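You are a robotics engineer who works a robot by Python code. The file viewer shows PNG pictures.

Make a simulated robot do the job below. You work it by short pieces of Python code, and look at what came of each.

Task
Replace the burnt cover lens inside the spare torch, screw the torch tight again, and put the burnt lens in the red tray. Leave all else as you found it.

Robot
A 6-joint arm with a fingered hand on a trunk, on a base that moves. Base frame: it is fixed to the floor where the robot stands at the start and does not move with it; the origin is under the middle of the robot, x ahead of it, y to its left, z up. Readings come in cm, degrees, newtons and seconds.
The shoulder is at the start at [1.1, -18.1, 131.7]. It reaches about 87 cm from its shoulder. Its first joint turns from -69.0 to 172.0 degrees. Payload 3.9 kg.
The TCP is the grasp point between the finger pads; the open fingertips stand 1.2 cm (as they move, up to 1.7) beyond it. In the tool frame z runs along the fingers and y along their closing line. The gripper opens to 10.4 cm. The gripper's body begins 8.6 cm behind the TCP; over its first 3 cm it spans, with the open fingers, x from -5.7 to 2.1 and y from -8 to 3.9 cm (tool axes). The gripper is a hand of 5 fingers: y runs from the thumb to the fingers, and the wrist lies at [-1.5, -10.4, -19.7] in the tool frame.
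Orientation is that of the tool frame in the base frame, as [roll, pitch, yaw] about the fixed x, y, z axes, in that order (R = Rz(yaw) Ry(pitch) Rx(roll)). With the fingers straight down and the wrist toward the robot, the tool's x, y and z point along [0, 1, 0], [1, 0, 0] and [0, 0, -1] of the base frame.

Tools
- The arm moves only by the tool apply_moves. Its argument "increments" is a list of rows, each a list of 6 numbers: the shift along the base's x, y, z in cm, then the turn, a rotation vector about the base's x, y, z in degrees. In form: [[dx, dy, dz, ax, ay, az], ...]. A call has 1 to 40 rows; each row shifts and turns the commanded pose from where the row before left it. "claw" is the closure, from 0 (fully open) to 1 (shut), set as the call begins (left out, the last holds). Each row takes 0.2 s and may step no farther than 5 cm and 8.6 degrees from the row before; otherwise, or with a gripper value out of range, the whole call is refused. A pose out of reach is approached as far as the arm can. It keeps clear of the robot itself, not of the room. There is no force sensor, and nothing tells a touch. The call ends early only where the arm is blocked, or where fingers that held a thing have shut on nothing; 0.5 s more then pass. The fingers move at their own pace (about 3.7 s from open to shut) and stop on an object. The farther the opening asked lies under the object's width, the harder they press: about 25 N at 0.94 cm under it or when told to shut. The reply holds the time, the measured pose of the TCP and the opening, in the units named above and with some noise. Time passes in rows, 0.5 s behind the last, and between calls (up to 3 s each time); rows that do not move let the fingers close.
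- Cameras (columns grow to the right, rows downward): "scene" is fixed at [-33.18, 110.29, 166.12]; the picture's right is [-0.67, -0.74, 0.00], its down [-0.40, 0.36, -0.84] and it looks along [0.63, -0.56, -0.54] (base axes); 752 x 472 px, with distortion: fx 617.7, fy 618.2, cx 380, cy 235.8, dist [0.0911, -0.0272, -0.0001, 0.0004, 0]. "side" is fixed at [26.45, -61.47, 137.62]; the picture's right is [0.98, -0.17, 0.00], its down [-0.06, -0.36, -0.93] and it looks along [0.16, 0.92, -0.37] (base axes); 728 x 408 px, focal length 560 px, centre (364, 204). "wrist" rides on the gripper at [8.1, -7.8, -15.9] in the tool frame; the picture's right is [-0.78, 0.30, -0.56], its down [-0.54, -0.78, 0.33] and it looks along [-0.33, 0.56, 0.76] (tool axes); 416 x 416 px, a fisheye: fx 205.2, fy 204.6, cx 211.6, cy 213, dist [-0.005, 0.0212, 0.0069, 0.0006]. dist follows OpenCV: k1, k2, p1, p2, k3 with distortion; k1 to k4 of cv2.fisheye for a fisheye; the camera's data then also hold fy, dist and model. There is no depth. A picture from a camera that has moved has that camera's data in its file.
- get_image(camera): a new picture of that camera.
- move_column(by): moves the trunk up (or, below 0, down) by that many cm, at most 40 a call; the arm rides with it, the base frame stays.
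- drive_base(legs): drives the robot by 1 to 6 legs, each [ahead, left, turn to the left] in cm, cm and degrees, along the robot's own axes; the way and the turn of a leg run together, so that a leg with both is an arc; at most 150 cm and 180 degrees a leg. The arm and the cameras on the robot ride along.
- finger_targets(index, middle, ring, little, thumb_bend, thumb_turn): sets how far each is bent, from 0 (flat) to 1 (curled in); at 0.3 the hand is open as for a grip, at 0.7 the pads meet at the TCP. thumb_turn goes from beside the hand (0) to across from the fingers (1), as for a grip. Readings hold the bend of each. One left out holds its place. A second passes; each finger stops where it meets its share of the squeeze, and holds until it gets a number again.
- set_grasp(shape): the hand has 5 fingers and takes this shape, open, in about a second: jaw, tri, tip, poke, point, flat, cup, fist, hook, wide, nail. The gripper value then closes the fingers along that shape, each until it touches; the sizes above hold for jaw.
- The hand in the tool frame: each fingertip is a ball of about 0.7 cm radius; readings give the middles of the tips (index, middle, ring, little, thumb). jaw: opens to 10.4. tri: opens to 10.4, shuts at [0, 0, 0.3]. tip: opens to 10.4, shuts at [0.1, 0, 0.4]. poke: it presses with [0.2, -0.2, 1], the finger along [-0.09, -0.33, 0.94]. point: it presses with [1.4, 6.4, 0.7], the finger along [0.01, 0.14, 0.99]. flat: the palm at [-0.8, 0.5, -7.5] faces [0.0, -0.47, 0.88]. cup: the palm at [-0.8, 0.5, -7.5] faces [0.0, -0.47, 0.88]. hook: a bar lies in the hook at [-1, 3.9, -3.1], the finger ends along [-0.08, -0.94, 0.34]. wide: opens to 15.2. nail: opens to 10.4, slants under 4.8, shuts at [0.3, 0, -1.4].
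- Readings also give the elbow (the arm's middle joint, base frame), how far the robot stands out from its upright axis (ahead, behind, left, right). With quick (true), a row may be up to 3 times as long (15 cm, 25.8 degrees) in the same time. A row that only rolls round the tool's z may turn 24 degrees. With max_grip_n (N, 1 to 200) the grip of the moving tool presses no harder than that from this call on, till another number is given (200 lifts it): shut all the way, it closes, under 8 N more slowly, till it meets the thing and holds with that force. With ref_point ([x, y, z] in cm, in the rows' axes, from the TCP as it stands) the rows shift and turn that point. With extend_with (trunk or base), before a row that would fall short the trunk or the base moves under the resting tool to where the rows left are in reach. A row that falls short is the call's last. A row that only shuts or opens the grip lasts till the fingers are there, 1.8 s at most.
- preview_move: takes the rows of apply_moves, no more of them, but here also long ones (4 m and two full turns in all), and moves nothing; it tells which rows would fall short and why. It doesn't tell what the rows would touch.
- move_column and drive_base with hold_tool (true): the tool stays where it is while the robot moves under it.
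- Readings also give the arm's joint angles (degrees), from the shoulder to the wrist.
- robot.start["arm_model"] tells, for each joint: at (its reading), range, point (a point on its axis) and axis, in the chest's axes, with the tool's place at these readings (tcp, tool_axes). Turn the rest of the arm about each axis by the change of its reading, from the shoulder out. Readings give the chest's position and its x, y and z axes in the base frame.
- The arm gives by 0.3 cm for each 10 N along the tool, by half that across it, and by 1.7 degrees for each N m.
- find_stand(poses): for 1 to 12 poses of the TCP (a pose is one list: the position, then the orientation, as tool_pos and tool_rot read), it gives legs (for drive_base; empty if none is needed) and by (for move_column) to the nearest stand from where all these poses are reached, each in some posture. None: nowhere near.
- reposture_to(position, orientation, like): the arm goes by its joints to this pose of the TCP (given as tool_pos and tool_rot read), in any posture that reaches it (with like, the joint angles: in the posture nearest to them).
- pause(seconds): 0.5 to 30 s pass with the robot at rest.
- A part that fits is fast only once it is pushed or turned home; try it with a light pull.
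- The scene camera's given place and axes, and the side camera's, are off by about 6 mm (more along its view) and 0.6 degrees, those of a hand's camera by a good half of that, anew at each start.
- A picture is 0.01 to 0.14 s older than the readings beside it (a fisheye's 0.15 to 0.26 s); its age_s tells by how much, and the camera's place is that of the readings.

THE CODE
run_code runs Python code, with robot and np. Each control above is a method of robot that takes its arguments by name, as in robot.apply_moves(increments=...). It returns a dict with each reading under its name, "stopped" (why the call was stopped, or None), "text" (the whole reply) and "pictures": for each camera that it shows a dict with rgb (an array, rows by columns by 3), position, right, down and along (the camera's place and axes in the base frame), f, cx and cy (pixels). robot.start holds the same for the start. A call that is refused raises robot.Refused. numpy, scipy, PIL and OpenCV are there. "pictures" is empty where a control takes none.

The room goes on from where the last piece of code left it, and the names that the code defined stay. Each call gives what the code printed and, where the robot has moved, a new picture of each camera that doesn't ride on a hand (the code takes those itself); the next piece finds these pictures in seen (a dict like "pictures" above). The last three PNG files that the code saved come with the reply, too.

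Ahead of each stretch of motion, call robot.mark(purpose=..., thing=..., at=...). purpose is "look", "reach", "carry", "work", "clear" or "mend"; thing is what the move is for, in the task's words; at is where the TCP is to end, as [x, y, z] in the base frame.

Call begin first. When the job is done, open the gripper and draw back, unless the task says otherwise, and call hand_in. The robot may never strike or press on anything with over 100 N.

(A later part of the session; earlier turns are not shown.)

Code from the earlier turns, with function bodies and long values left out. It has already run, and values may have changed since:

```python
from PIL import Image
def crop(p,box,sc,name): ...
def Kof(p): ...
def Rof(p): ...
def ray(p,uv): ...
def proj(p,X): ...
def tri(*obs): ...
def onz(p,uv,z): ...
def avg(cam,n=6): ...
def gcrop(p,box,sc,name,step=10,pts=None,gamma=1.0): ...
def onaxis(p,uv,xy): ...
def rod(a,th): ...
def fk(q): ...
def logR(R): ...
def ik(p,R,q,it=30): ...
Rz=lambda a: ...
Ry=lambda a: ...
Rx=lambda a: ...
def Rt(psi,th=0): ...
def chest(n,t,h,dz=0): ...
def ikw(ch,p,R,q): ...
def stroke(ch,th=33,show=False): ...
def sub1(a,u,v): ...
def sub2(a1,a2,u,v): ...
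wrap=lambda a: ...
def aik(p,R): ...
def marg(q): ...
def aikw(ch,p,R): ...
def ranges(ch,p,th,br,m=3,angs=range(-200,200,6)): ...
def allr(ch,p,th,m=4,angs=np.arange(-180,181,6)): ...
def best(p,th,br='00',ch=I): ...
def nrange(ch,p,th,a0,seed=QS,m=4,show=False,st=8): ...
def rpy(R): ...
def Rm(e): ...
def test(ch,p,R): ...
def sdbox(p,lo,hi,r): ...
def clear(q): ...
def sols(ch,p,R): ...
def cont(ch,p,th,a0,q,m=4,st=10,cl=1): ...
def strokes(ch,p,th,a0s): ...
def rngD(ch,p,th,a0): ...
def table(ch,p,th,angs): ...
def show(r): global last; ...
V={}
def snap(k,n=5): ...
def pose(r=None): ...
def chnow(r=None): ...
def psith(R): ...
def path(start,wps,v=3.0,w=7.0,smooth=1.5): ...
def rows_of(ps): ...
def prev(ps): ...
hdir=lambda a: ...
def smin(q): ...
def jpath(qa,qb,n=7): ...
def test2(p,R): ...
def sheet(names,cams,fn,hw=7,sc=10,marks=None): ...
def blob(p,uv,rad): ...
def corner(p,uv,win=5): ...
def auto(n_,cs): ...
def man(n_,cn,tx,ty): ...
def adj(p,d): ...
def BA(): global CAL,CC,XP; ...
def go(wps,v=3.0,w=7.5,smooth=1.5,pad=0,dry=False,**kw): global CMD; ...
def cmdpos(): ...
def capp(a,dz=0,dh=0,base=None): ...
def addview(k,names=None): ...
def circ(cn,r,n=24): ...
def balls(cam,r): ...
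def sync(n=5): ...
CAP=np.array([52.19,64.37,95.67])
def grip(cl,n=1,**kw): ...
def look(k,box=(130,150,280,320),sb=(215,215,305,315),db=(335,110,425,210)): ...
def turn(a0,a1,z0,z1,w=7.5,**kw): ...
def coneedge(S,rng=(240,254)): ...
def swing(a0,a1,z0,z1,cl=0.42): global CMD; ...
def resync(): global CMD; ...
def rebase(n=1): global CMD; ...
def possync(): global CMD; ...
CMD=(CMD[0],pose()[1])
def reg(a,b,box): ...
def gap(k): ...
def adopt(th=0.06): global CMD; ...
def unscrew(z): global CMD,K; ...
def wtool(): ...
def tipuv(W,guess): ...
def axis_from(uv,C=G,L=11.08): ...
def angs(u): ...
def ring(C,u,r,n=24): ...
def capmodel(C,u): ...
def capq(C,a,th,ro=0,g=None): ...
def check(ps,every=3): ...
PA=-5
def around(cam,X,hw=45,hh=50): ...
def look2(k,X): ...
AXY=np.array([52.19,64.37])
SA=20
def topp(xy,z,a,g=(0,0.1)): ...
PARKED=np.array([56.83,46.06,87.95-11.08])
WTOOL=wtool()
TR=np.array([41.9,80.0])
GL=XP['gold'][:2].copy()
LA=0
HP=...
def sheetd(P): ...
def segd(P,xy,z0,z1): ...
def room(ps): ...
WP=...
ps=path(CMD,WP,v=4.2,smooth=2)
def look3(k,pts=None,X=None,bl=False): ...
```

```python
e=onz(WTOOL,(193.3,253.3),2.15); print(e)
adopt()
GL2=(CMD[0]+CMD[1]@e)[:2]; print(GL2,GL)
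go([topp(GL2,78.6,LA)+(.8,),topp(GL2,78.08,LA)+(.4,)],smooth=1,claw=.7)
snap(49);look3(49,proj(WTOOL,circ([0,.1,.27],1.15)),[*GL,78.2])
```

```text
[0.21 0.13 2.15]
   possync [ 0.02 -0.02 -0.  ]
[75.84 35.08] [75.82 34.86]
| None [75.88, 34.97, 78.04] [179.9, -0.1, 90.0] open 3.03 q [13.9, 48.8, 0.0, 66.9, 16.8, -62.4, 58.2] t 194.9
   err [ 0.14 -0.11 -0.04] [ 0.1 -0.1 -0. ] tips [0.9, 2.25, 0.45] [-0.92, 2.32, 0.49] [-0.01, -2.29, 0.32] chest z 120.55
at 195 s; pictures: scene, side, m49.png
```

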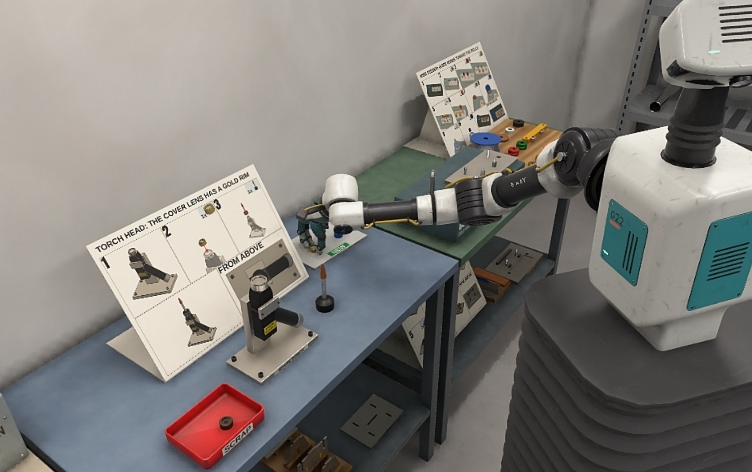

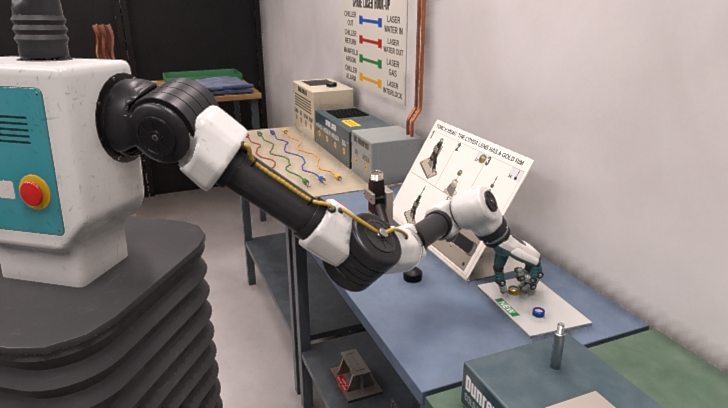

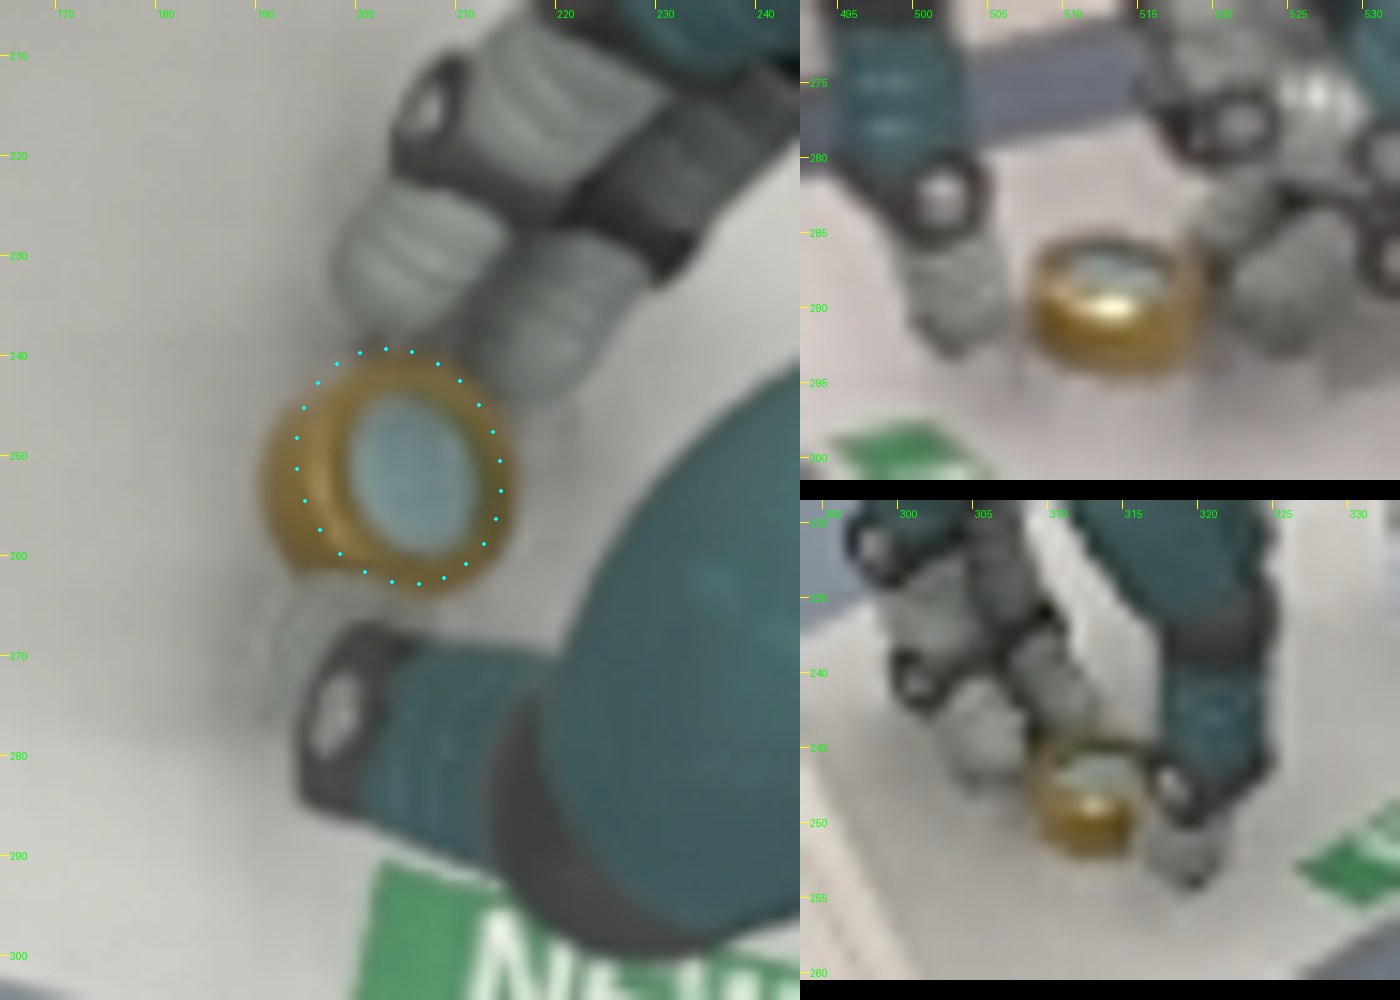

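```python
grip(1.0,max_grip_n=12)
robot.mark(purpose='carry',thing='new cover lens',at=[*AXY,96.5])
go([topp(GL2,78.8,LA)+(.5,),topp(GL2+[-.3,0],81,LA)+(1.2,)],smooth=1)
snap(50);look3(50,proj(WTOOL,circ([0,.12,.25],1.15)),[*GL,80.2])
```

```text
| None [75.87, 34.98, 78.05] [179.8, 0.0, 90.0] open 1.68 q [13.9, 48.9, 0.0, 67.0, 16.8, -62.4, 58.3] t 196.4
   err [ 0.13 -0.1  -0.03] [ 0.  -0.2 -0. ] tips [0.84, 1.67, 0.34] [-0.86, 1.6, 0.4] [0.0, -1.58, 0.32]
| None [75.39, 35.16, 80.93] [179.8, 0.0, 90.0] open 1.71 q [11.7, 52.4, 0.0, 72.8, 19.7, -66.5, 60.2] t 197.8
   err [-0.05  0.08 -0.07] [ 0.  -0.2 -0. ] tips [0.84, 1.67, 0.34] [-0.86, 1.6, 0.4] [0.0, -1.58, 0.32] chest z 120.55
at 198 s; pictures: scene, side, m50.png
```

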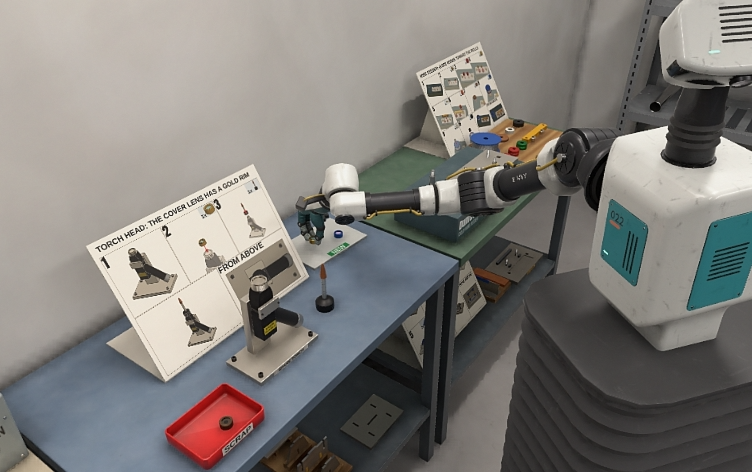

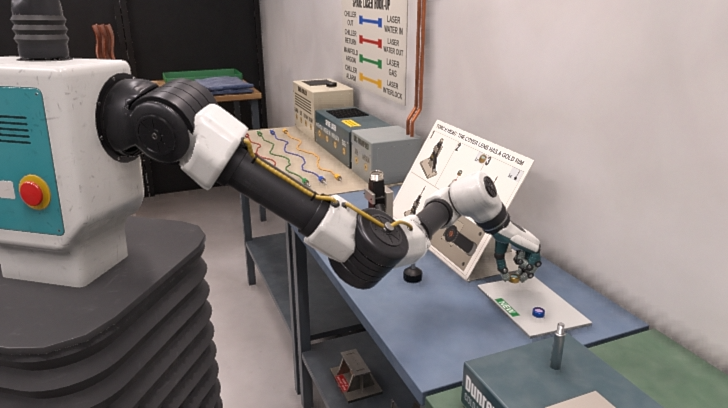

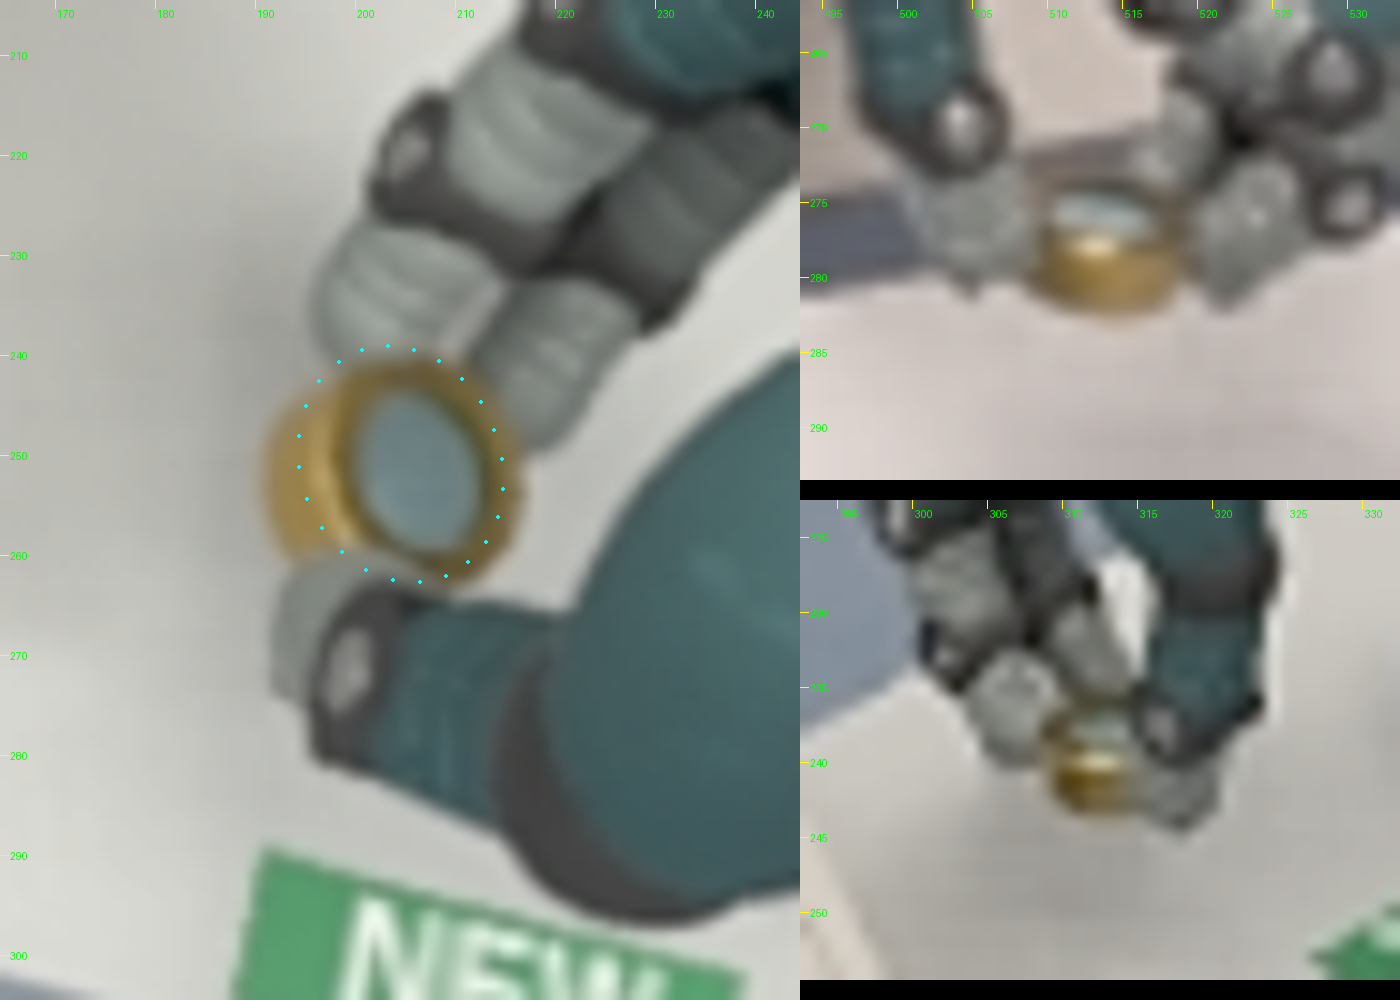

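```python
SXY=AXY+[-.05,0]
WP=[topp(GL+[-2,.3],83,-3),topp([68,39.],87.2,-10),topp([61.5,49.5],94,-10),topp([54,60],99.8,10),topp(SXY,99.2,SA)+(2.5,),topp(SXY,97.6,SA)+(1,)]
ps=path(CMD,WP,v=3.6,smooth=2);room(ps);print(check(ps,0))
go(WP,v=3.6,smooth=2)
snap(51);look3(51,np.r_[proj(WTOOL,circ([0,.12,.1],1.15)),proj(WTOOL,circ([0,.12,2.1],1.52))])
```

```text
sheet 4.325215049763838 nose 5.3745685867713275 torch 3.142192678762862
7.7
| None [52.09, 64.49, 97.51] [-179.8, 0.2, 109.9] open 1.63 q [46.8, 6.8, 0.0, 86.0, -19.9, -100.6, 34.1] t 201.5
   err [ 0.04  0.15 -0.09] [-0.26  0.12 -0.1 ] tips [0.89, 1.47, 0.32] [-0.86, 1.6, 0.4] [-0.1, -1.47, 0.31] chest z 120.5
at 202 s; pictures: scene, side, m51.png
```

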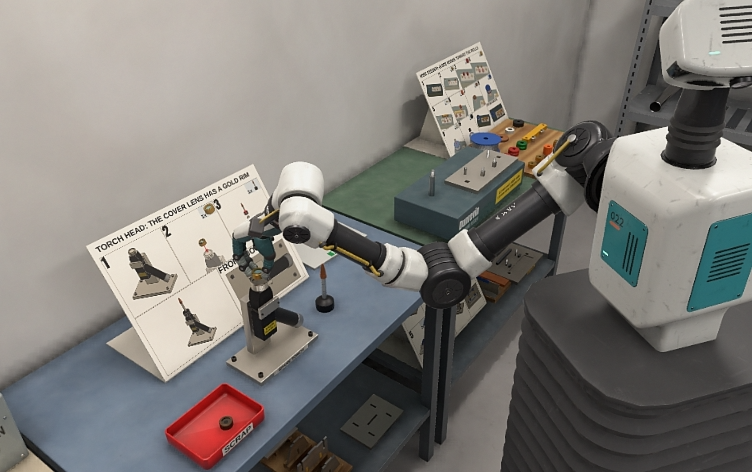

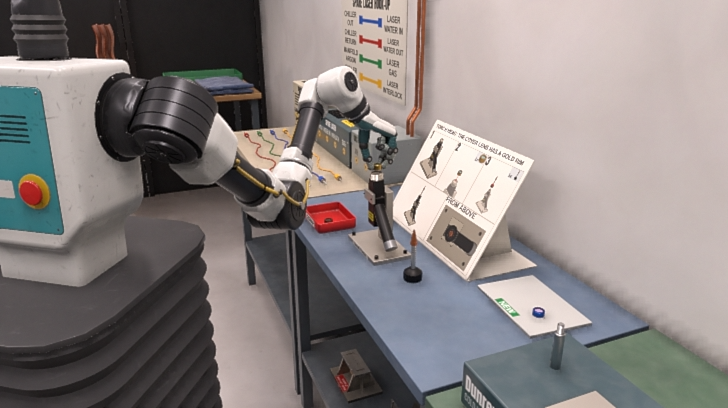

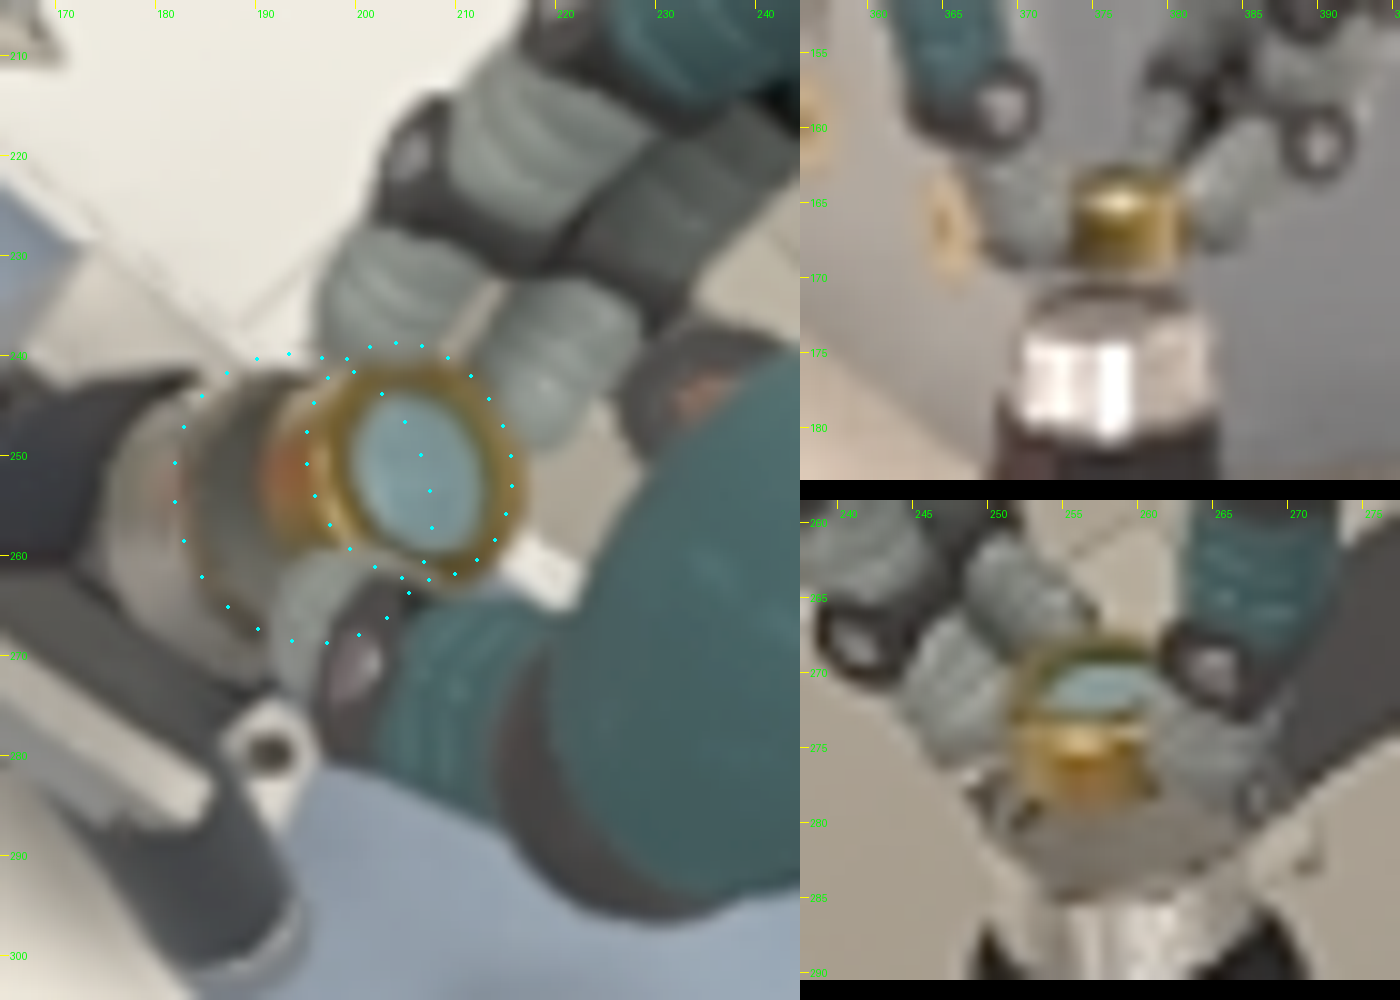

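```python
print(tri((CC['S'],(257.3,271.0)),(CC['D'],(376.5,163.9))),tri((CC['S'],(258.0,276.6)),(CC['D'],(376,169.1))))
possync()
SXY=SXY+[-.07,.02]
go([topp(SXY,96.9,SA)+(.35,),topp(SXY,96.33,SA)+(.2,)],smooth=1)
snap(52);look3(52,np.r_[proj(WTOOL,circ([0,.12,.1],1.15)),proj(WTOOL,circ([0,.12,.9],1.52))])
```

```text
(array([52.24, 64.34, 97.52]), [0.04, 0.04]) (array([52.16, 64.38, 96.23]), [0.0, 0.0])
   possync [ 0.02 -0.02 -0.02]
| None [52.1, 64.54, 96.57] [179.8, 0.2, 109.8] open 1.83 q [45.8, 6.8, 0.0, 85.6, -19.8, -99.1, 34.8] t 203.2
   err [0.12 0.18 0.24] [-0.12 -0.26 -0.2 ] tips [0.82, 1.49, 0.28] [-0.96, 1.52, 0.32] [-0.06, -1.61, 0.38] chest z 120.43
at 203 s; pictures: scene, side, m52.png
```

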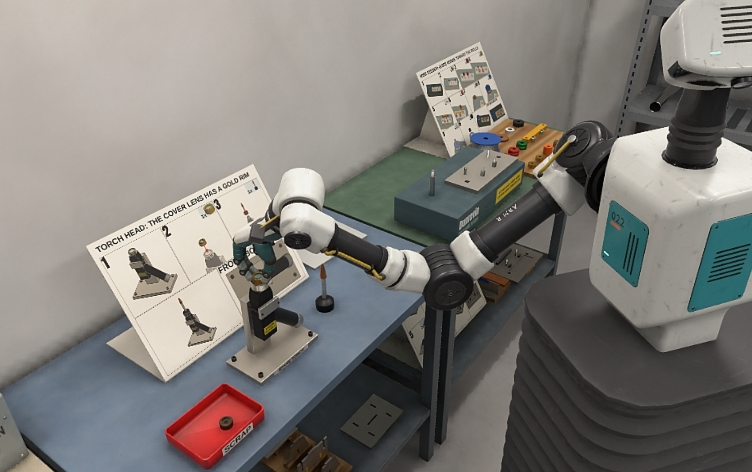

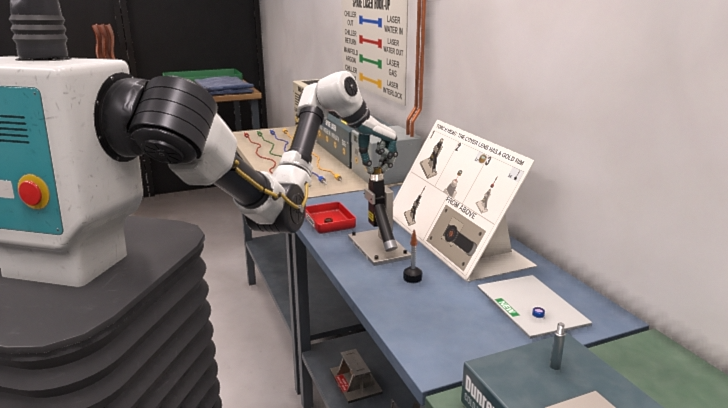

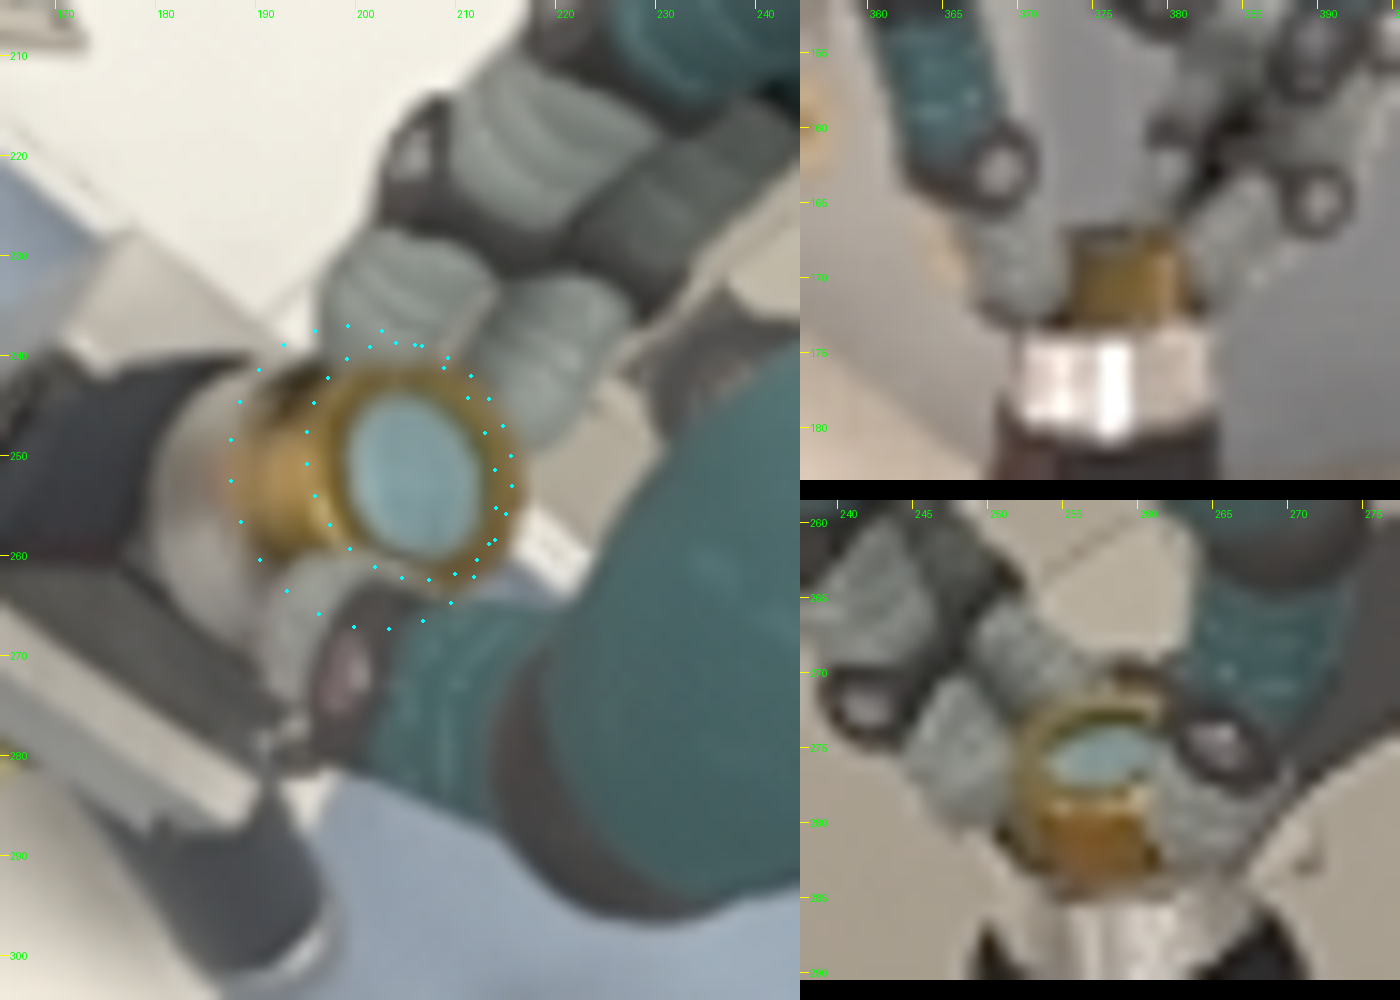

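```python
robot.mark(purpose='clear',thing='new cover lens',at=CMD[0].tolist())
go([topp(SXY+[0,.05],96.55,SA)+(.3,)],smooth=.2,claw=.72,pad=3)
snap(53);look3(53)
```

```text
| None [52.07, 64.47, 96.51] [-179.9, 0.2, 109.9] open 2.85 q [45.8, 6.8, 0.0, 85.5, -19.8, -99.3, 34.8] t 204.4
   err [ 0.09  0.06 -0.04] [-0.22  0.03 -0.1 ] tips [0.8, 2.12, 0.4] [-0.91, 2.05, 0.38] [-0.01, -2.18, 0.22] chest z 120.5
at 204 s; pictures: scene, side, m53.png
```

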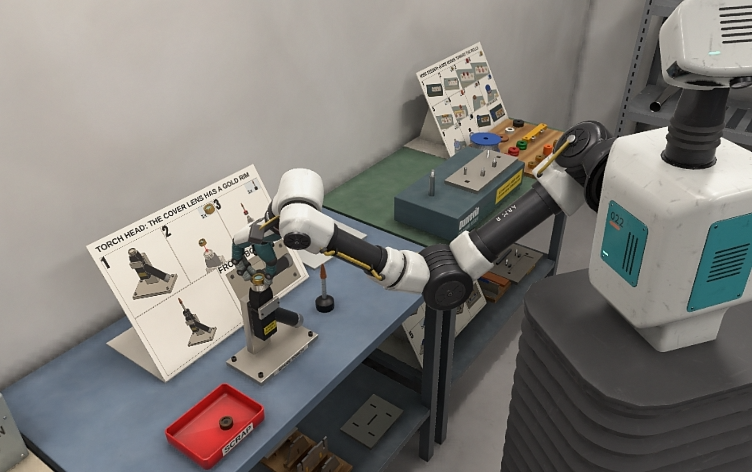

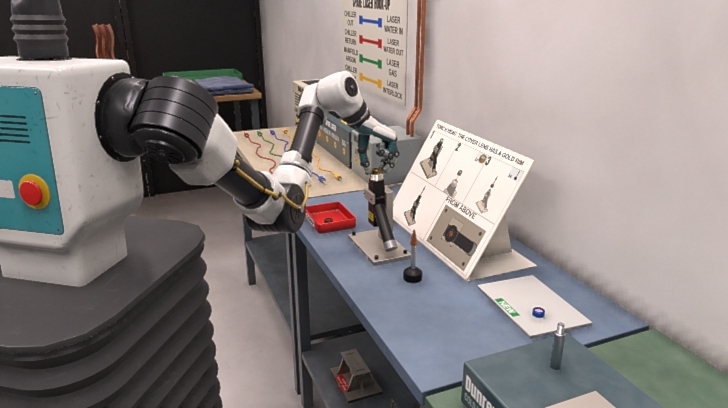

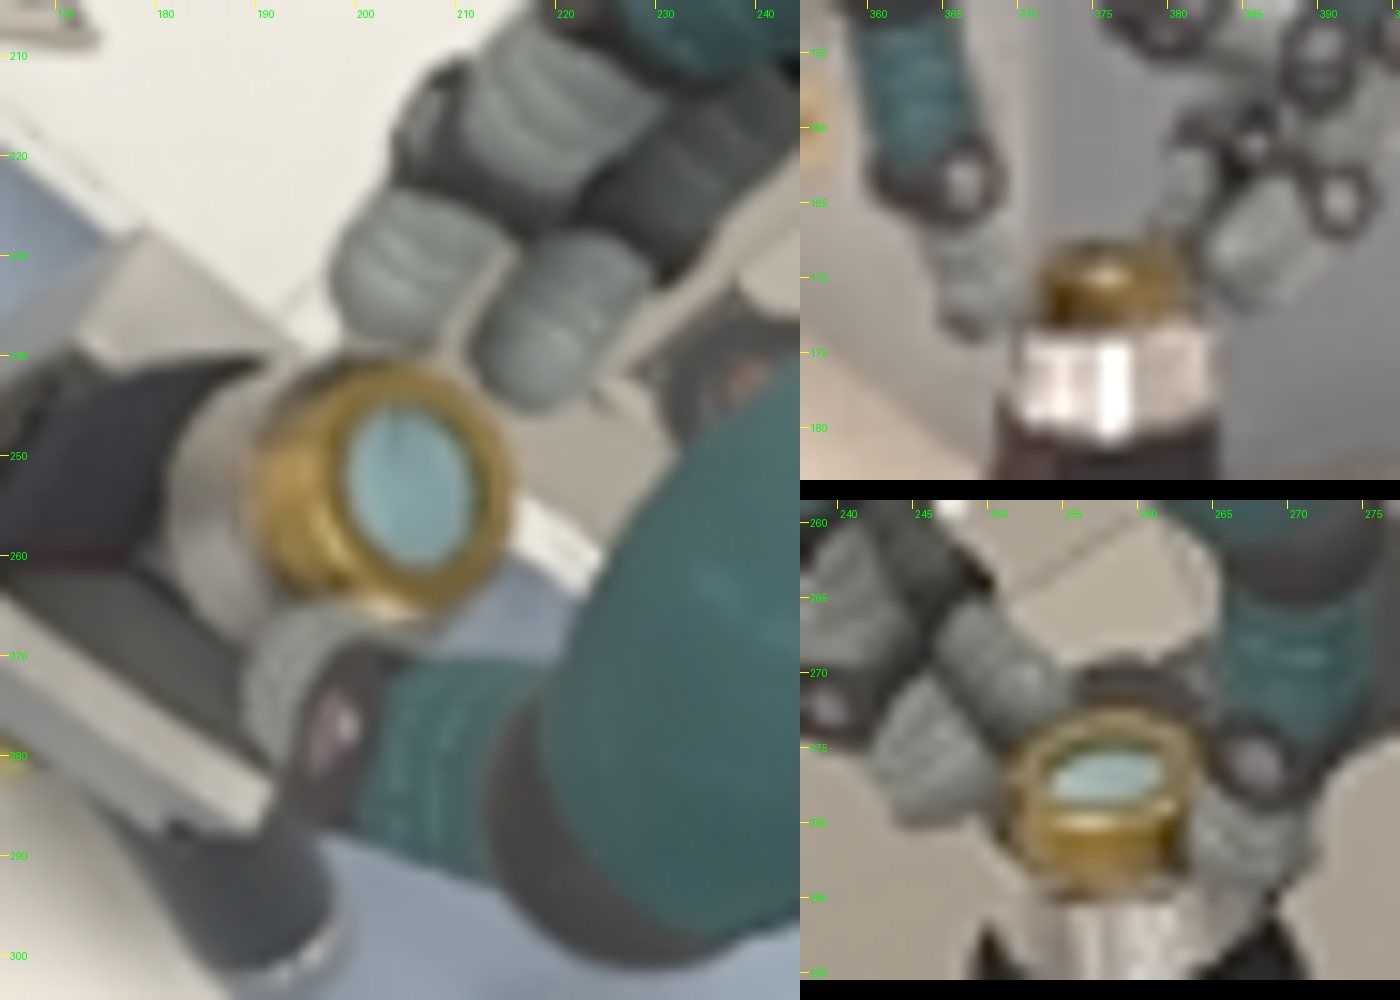

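```python
snap(53,12)
M=np.r_[circ([52.17,64.37,96.23],1.15,16)]
im=Image.new('RGB',(1500,1000))
for i,k in enumerate((44,53)):
    im.paste(gcrop(V[k]['D'],(366,161,386,181),25,None,step=5,gamma=.7,pts=proj(CC['D'],M)),(0,500*i))
    im.paste(gcrop(V[k]['S'],(248,269,268,289),25,None,step=5,gamma=.7,pts=proj(CC['S'],M)),(500,500*i))
    im.paste(gcrop(V[k]['W'],(172+3*i,228,222+3*i,278),10,None,step=5,gamma=.55),(1000,500*i))
im.save('a.png')
```

```text
at 204 s; pictures: a.png
```

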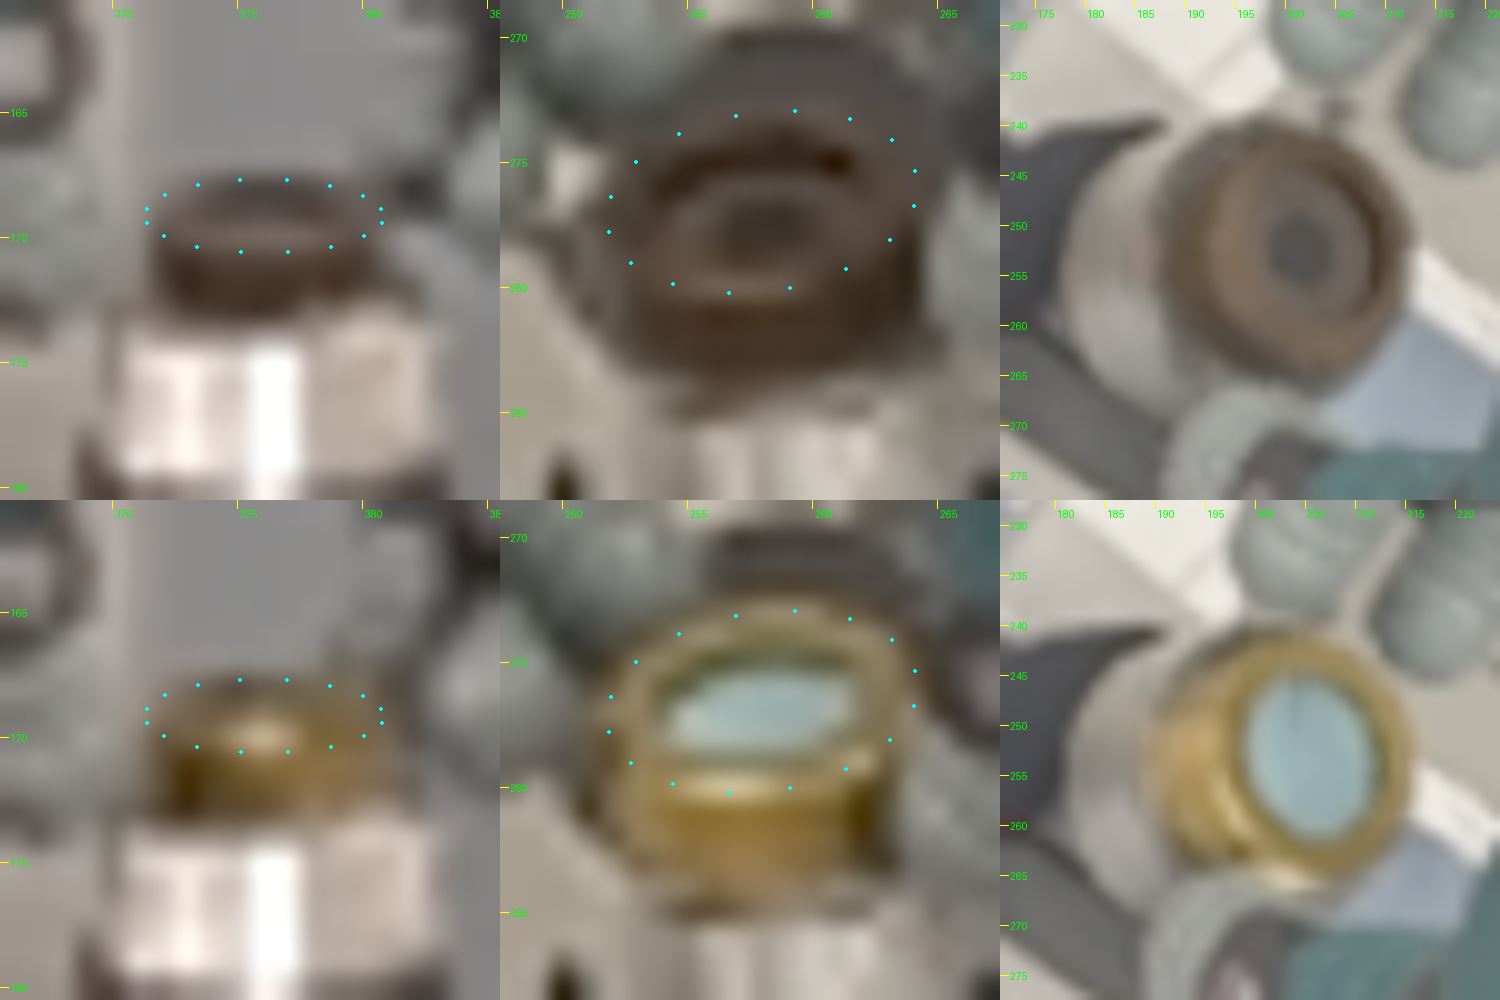

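```python
adopt()
PK2=np.array([*PARKED[:2],0]); TH=24.5
WP=[topp(SXY,98.6,SA)+(1.5,),(np.array([53.5,59.5,100.3]),Rt(10,4)),(np.array([56,50,96.5]),Rt(PA-3,13)),capq(PK2+[0,-.3,90.5],PA-6,23),capq(PK2+[0,-.8,85],PA-3,26),capq(PK2+[0,-.3,80],PA,TH),capq(PK2+[0,0,78.0],PA,TH)+(1.2,)]
ps=path(CMD,WP);print(check(ps,0))
robot.mark(purpose='reach',thing='torch nose',at=capq(PK2+[0,0,77.2],PA,TH)[0].tolist())
go(WP,claw=.45,max_grip_n=18)
snap(54);look2(54,PK2+[0,0,81])
uv=tipuv(V[54]['W'],proj(WTOOL,CMD[1].T@(PK2+[0,0,87.95]-CMD[0]))[0]); o,d=ray(WTOOL,uv); o=CMD[0]+CMD[1]@o; d=CMD[1]@d; print(uv,o+d*(87.95-o[2])/d[2])
gcrop(V[54]['W'],(165,170,255,300),8,'a.png',gamma=.7,pts=proj(WTOOL,(capmodel(PARKED,np.array([0,0,1.]))-CMD[0])@CMD[1]))
gcrop(V[54]['S'],(238,259,278,299),15,'b.png',gamma=.7)
```

```text
possync [ 0.01 -0.01 -0.05]
5.4
| None [56.83, 45.75, 78.2] [179.9, -24.3, 84.8] open 5.69 q [-6.5, 35.8, 0.0, 104.9, -0.8, -66.6, 95.4] t 208.1
   err [ 0.06 -0.17 -0.13] [-0.21 -0.07 -0.24] tips [0.85, 3.56, 0.43] [-0.93, 3.56, 0.43] [0.03, -3.67, 0.26] chest z 120.51
[232.39 183.39] [56.9  46.08 87.95]
at 208 s; pictures: scene, side, l54.png, a.png, b.png
```

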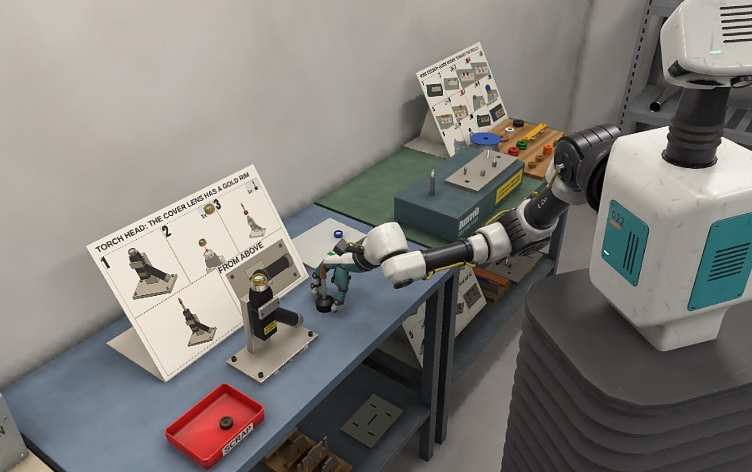

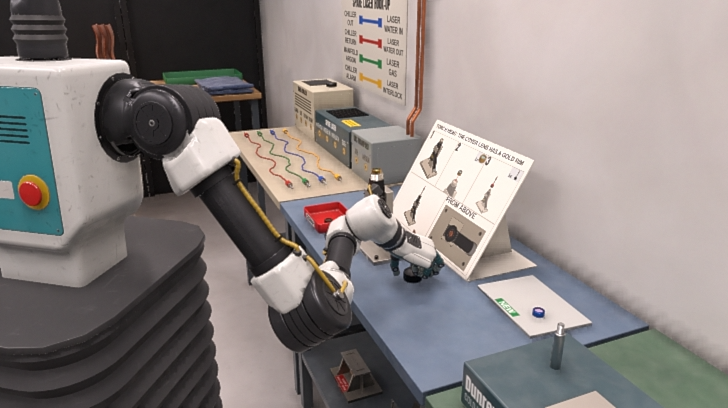

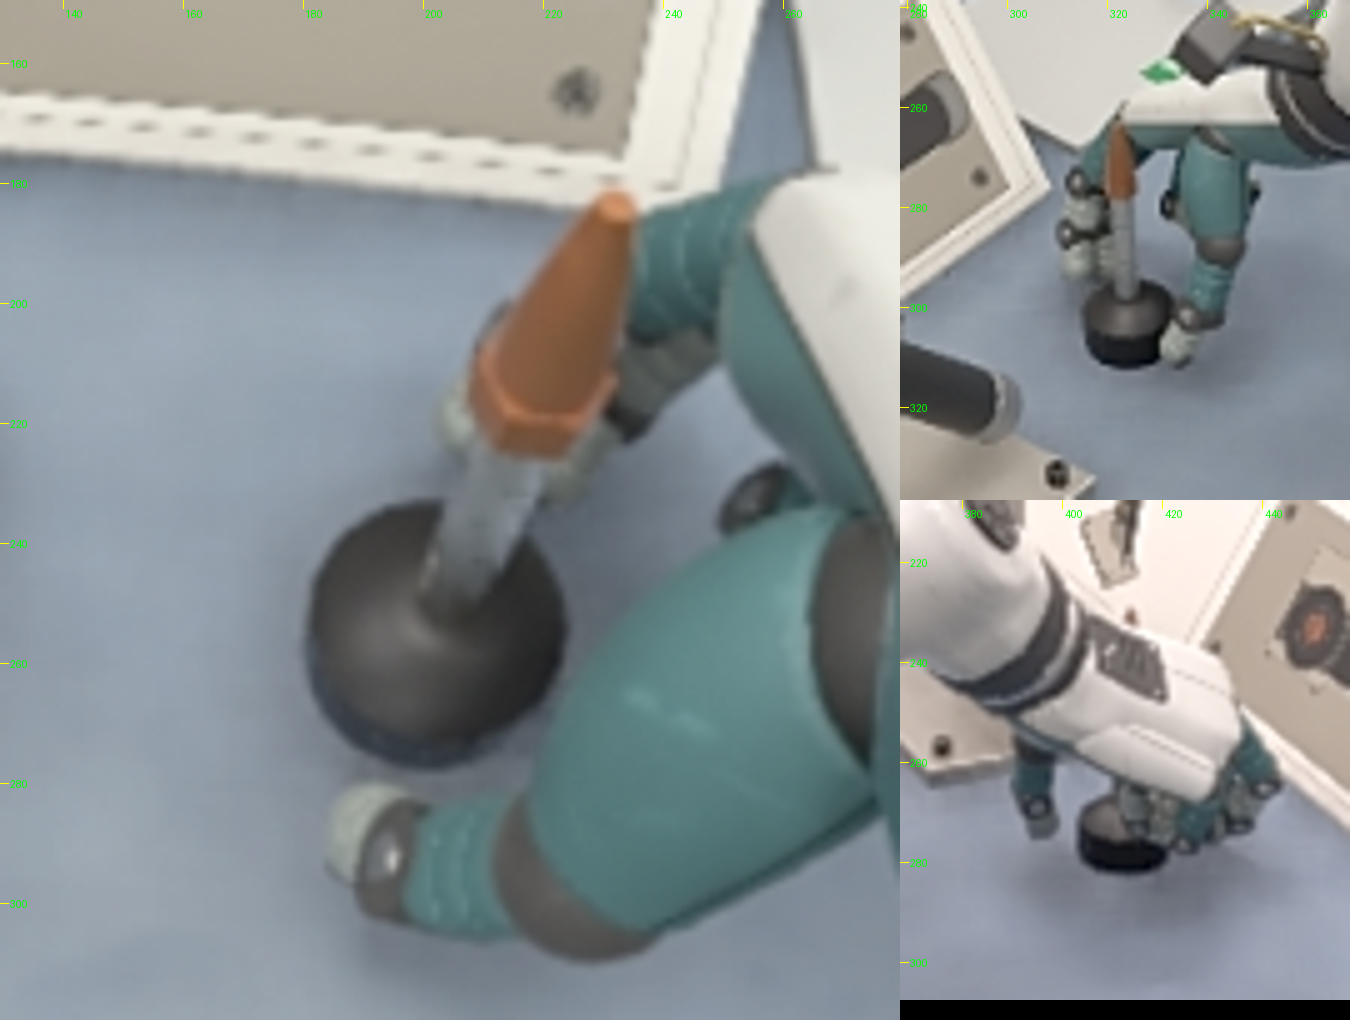

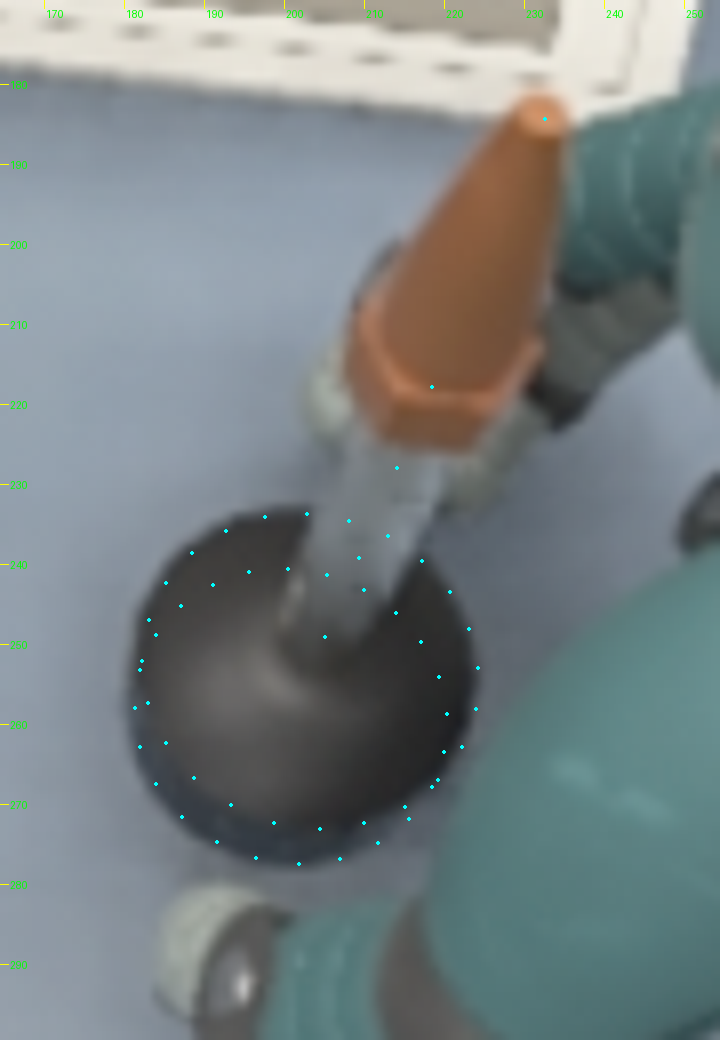

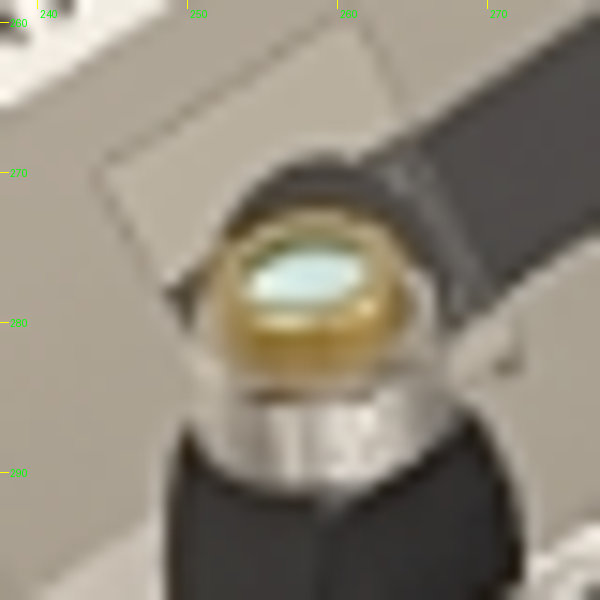

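```python
PK2=np.array([56.87,46.08,0])
go([capq(PK2+[0,0,77.25],PA,TH)+(.35,)],smooth=1,claw=.56)
grip(1.0,max_grip_n=18)
snap(55); uv=tipuv(V[55]['W'],(235,177));print(uv)
look2(55,PK2+[0,0,81])
```

```text
| None [56.83, 45.84, 77.57] [179.7, -24.3, 84.9] open 4.53 q [-6.2, 34.7, 0.0, 103.7, -1.8, -65.6, 94.9] t 209.4
   err [ 0.02 -0.1  -0.01] [-0.22 -0.25 -0.22] tips [0.81, 3.03, 0.36] [-0.73, 2.89, 0.37] [0.02, -2.97, 0.28] chest z 120.51
| None [56.84, 45.86, 77.57] [179.7, -24.3, 84.9] open 3.39 q [-6.2, 34.7, 0.0, 103.7, -1.8, -65.6, 94.9] t 210.9
   err [ 0.03 -0.08 -0.01] [-0.22 -0.25 -0.22] tips [0.95, 2.48, 0.4] [-0.86, 2.47, 0.29] [0.0, -2.51, 0.33]
[237.74 175.  ]
at 211 s; pictures: scene, side, l55.png
```

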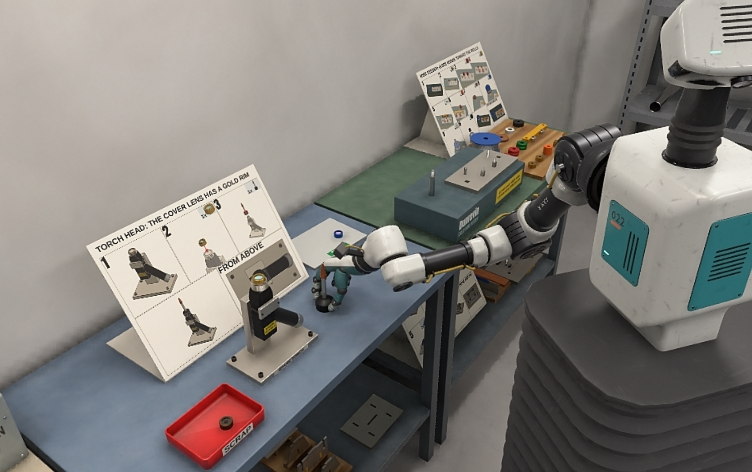

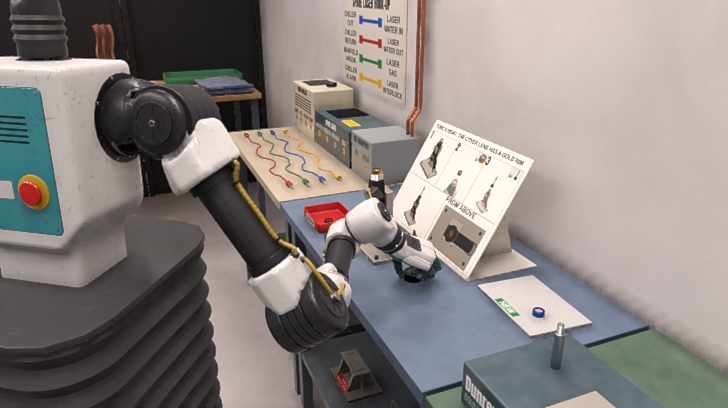

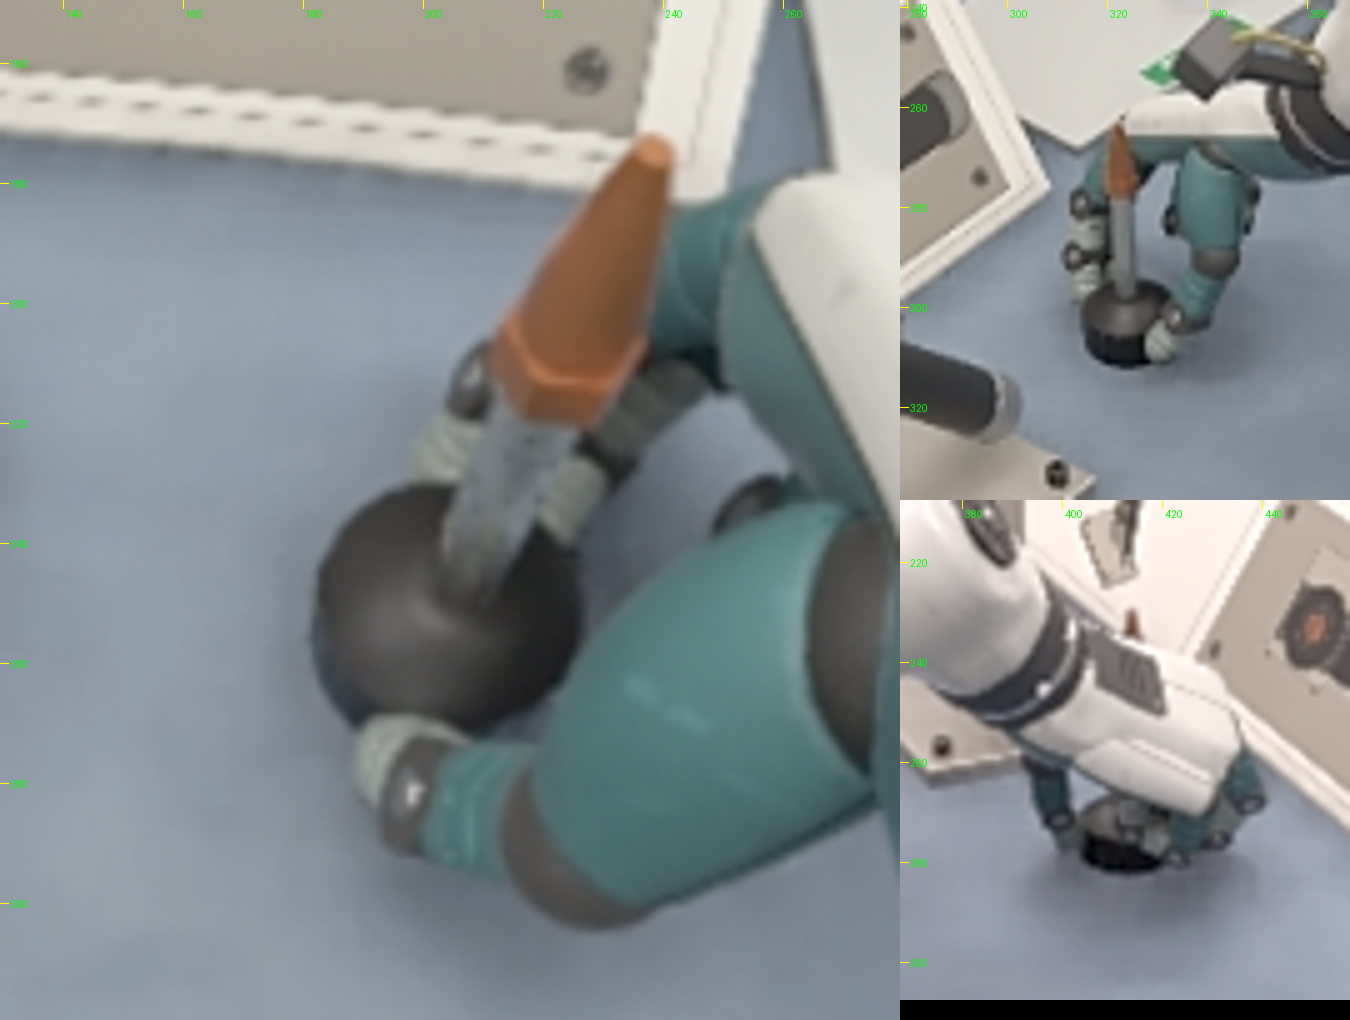

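```python
robot.mark(purpose='carry',thing='torch nose',at=capq(CAP+[0,0,.8],90,TH)[0].tolist())
go([capq(PK2+[0,0,78.2],PA,TH)+(.6,),capq(PK2+[0,0,80],PA,TH)+(1.5,)],smooth=1)
snap(56); uv=tipuv(V[56]['W'],(238,175));print(uv)
if np.linalg.norm(uv-[238,175])<3:
    WP=[capq(PK2+[-.3,1,85.5],PA,TH),capq([54.7,53.8,93],10,TH),capq([52.8,60,99.8],45,TH),capq(CAP+[0,-.3,4.3],80,TH),capq(CAP+[0,0,2.7],90,TH)+(1,)]
    print(check(path(CMD,WP,smooth=2),0))
    go(WP,smooth=2)
    snap(57);look(57); uv=tipuv(V[57]['W'],(238,175));print(uv)
else: look2(56,PK2+[0,0,83])
```

```text
| None [56.77, 45.74, 80.18] [-180.0, -24.4, 85.2] open 3.26 q [-6.9, 38.6, 0.0, 108.0, 1.6, -69.2, 96.1] t 212.9
   err [-0.04 -0.2  -0.15] [-0.1   0.01  0.2 ] tips [0.95, 2.48, 0.4] [-0.92, 2.35, 0.39] [0.0, -2.51, 0.33] chest z 120.51
[241.   176.31]
at 213 s; pictures: scene, side, l56.png
```

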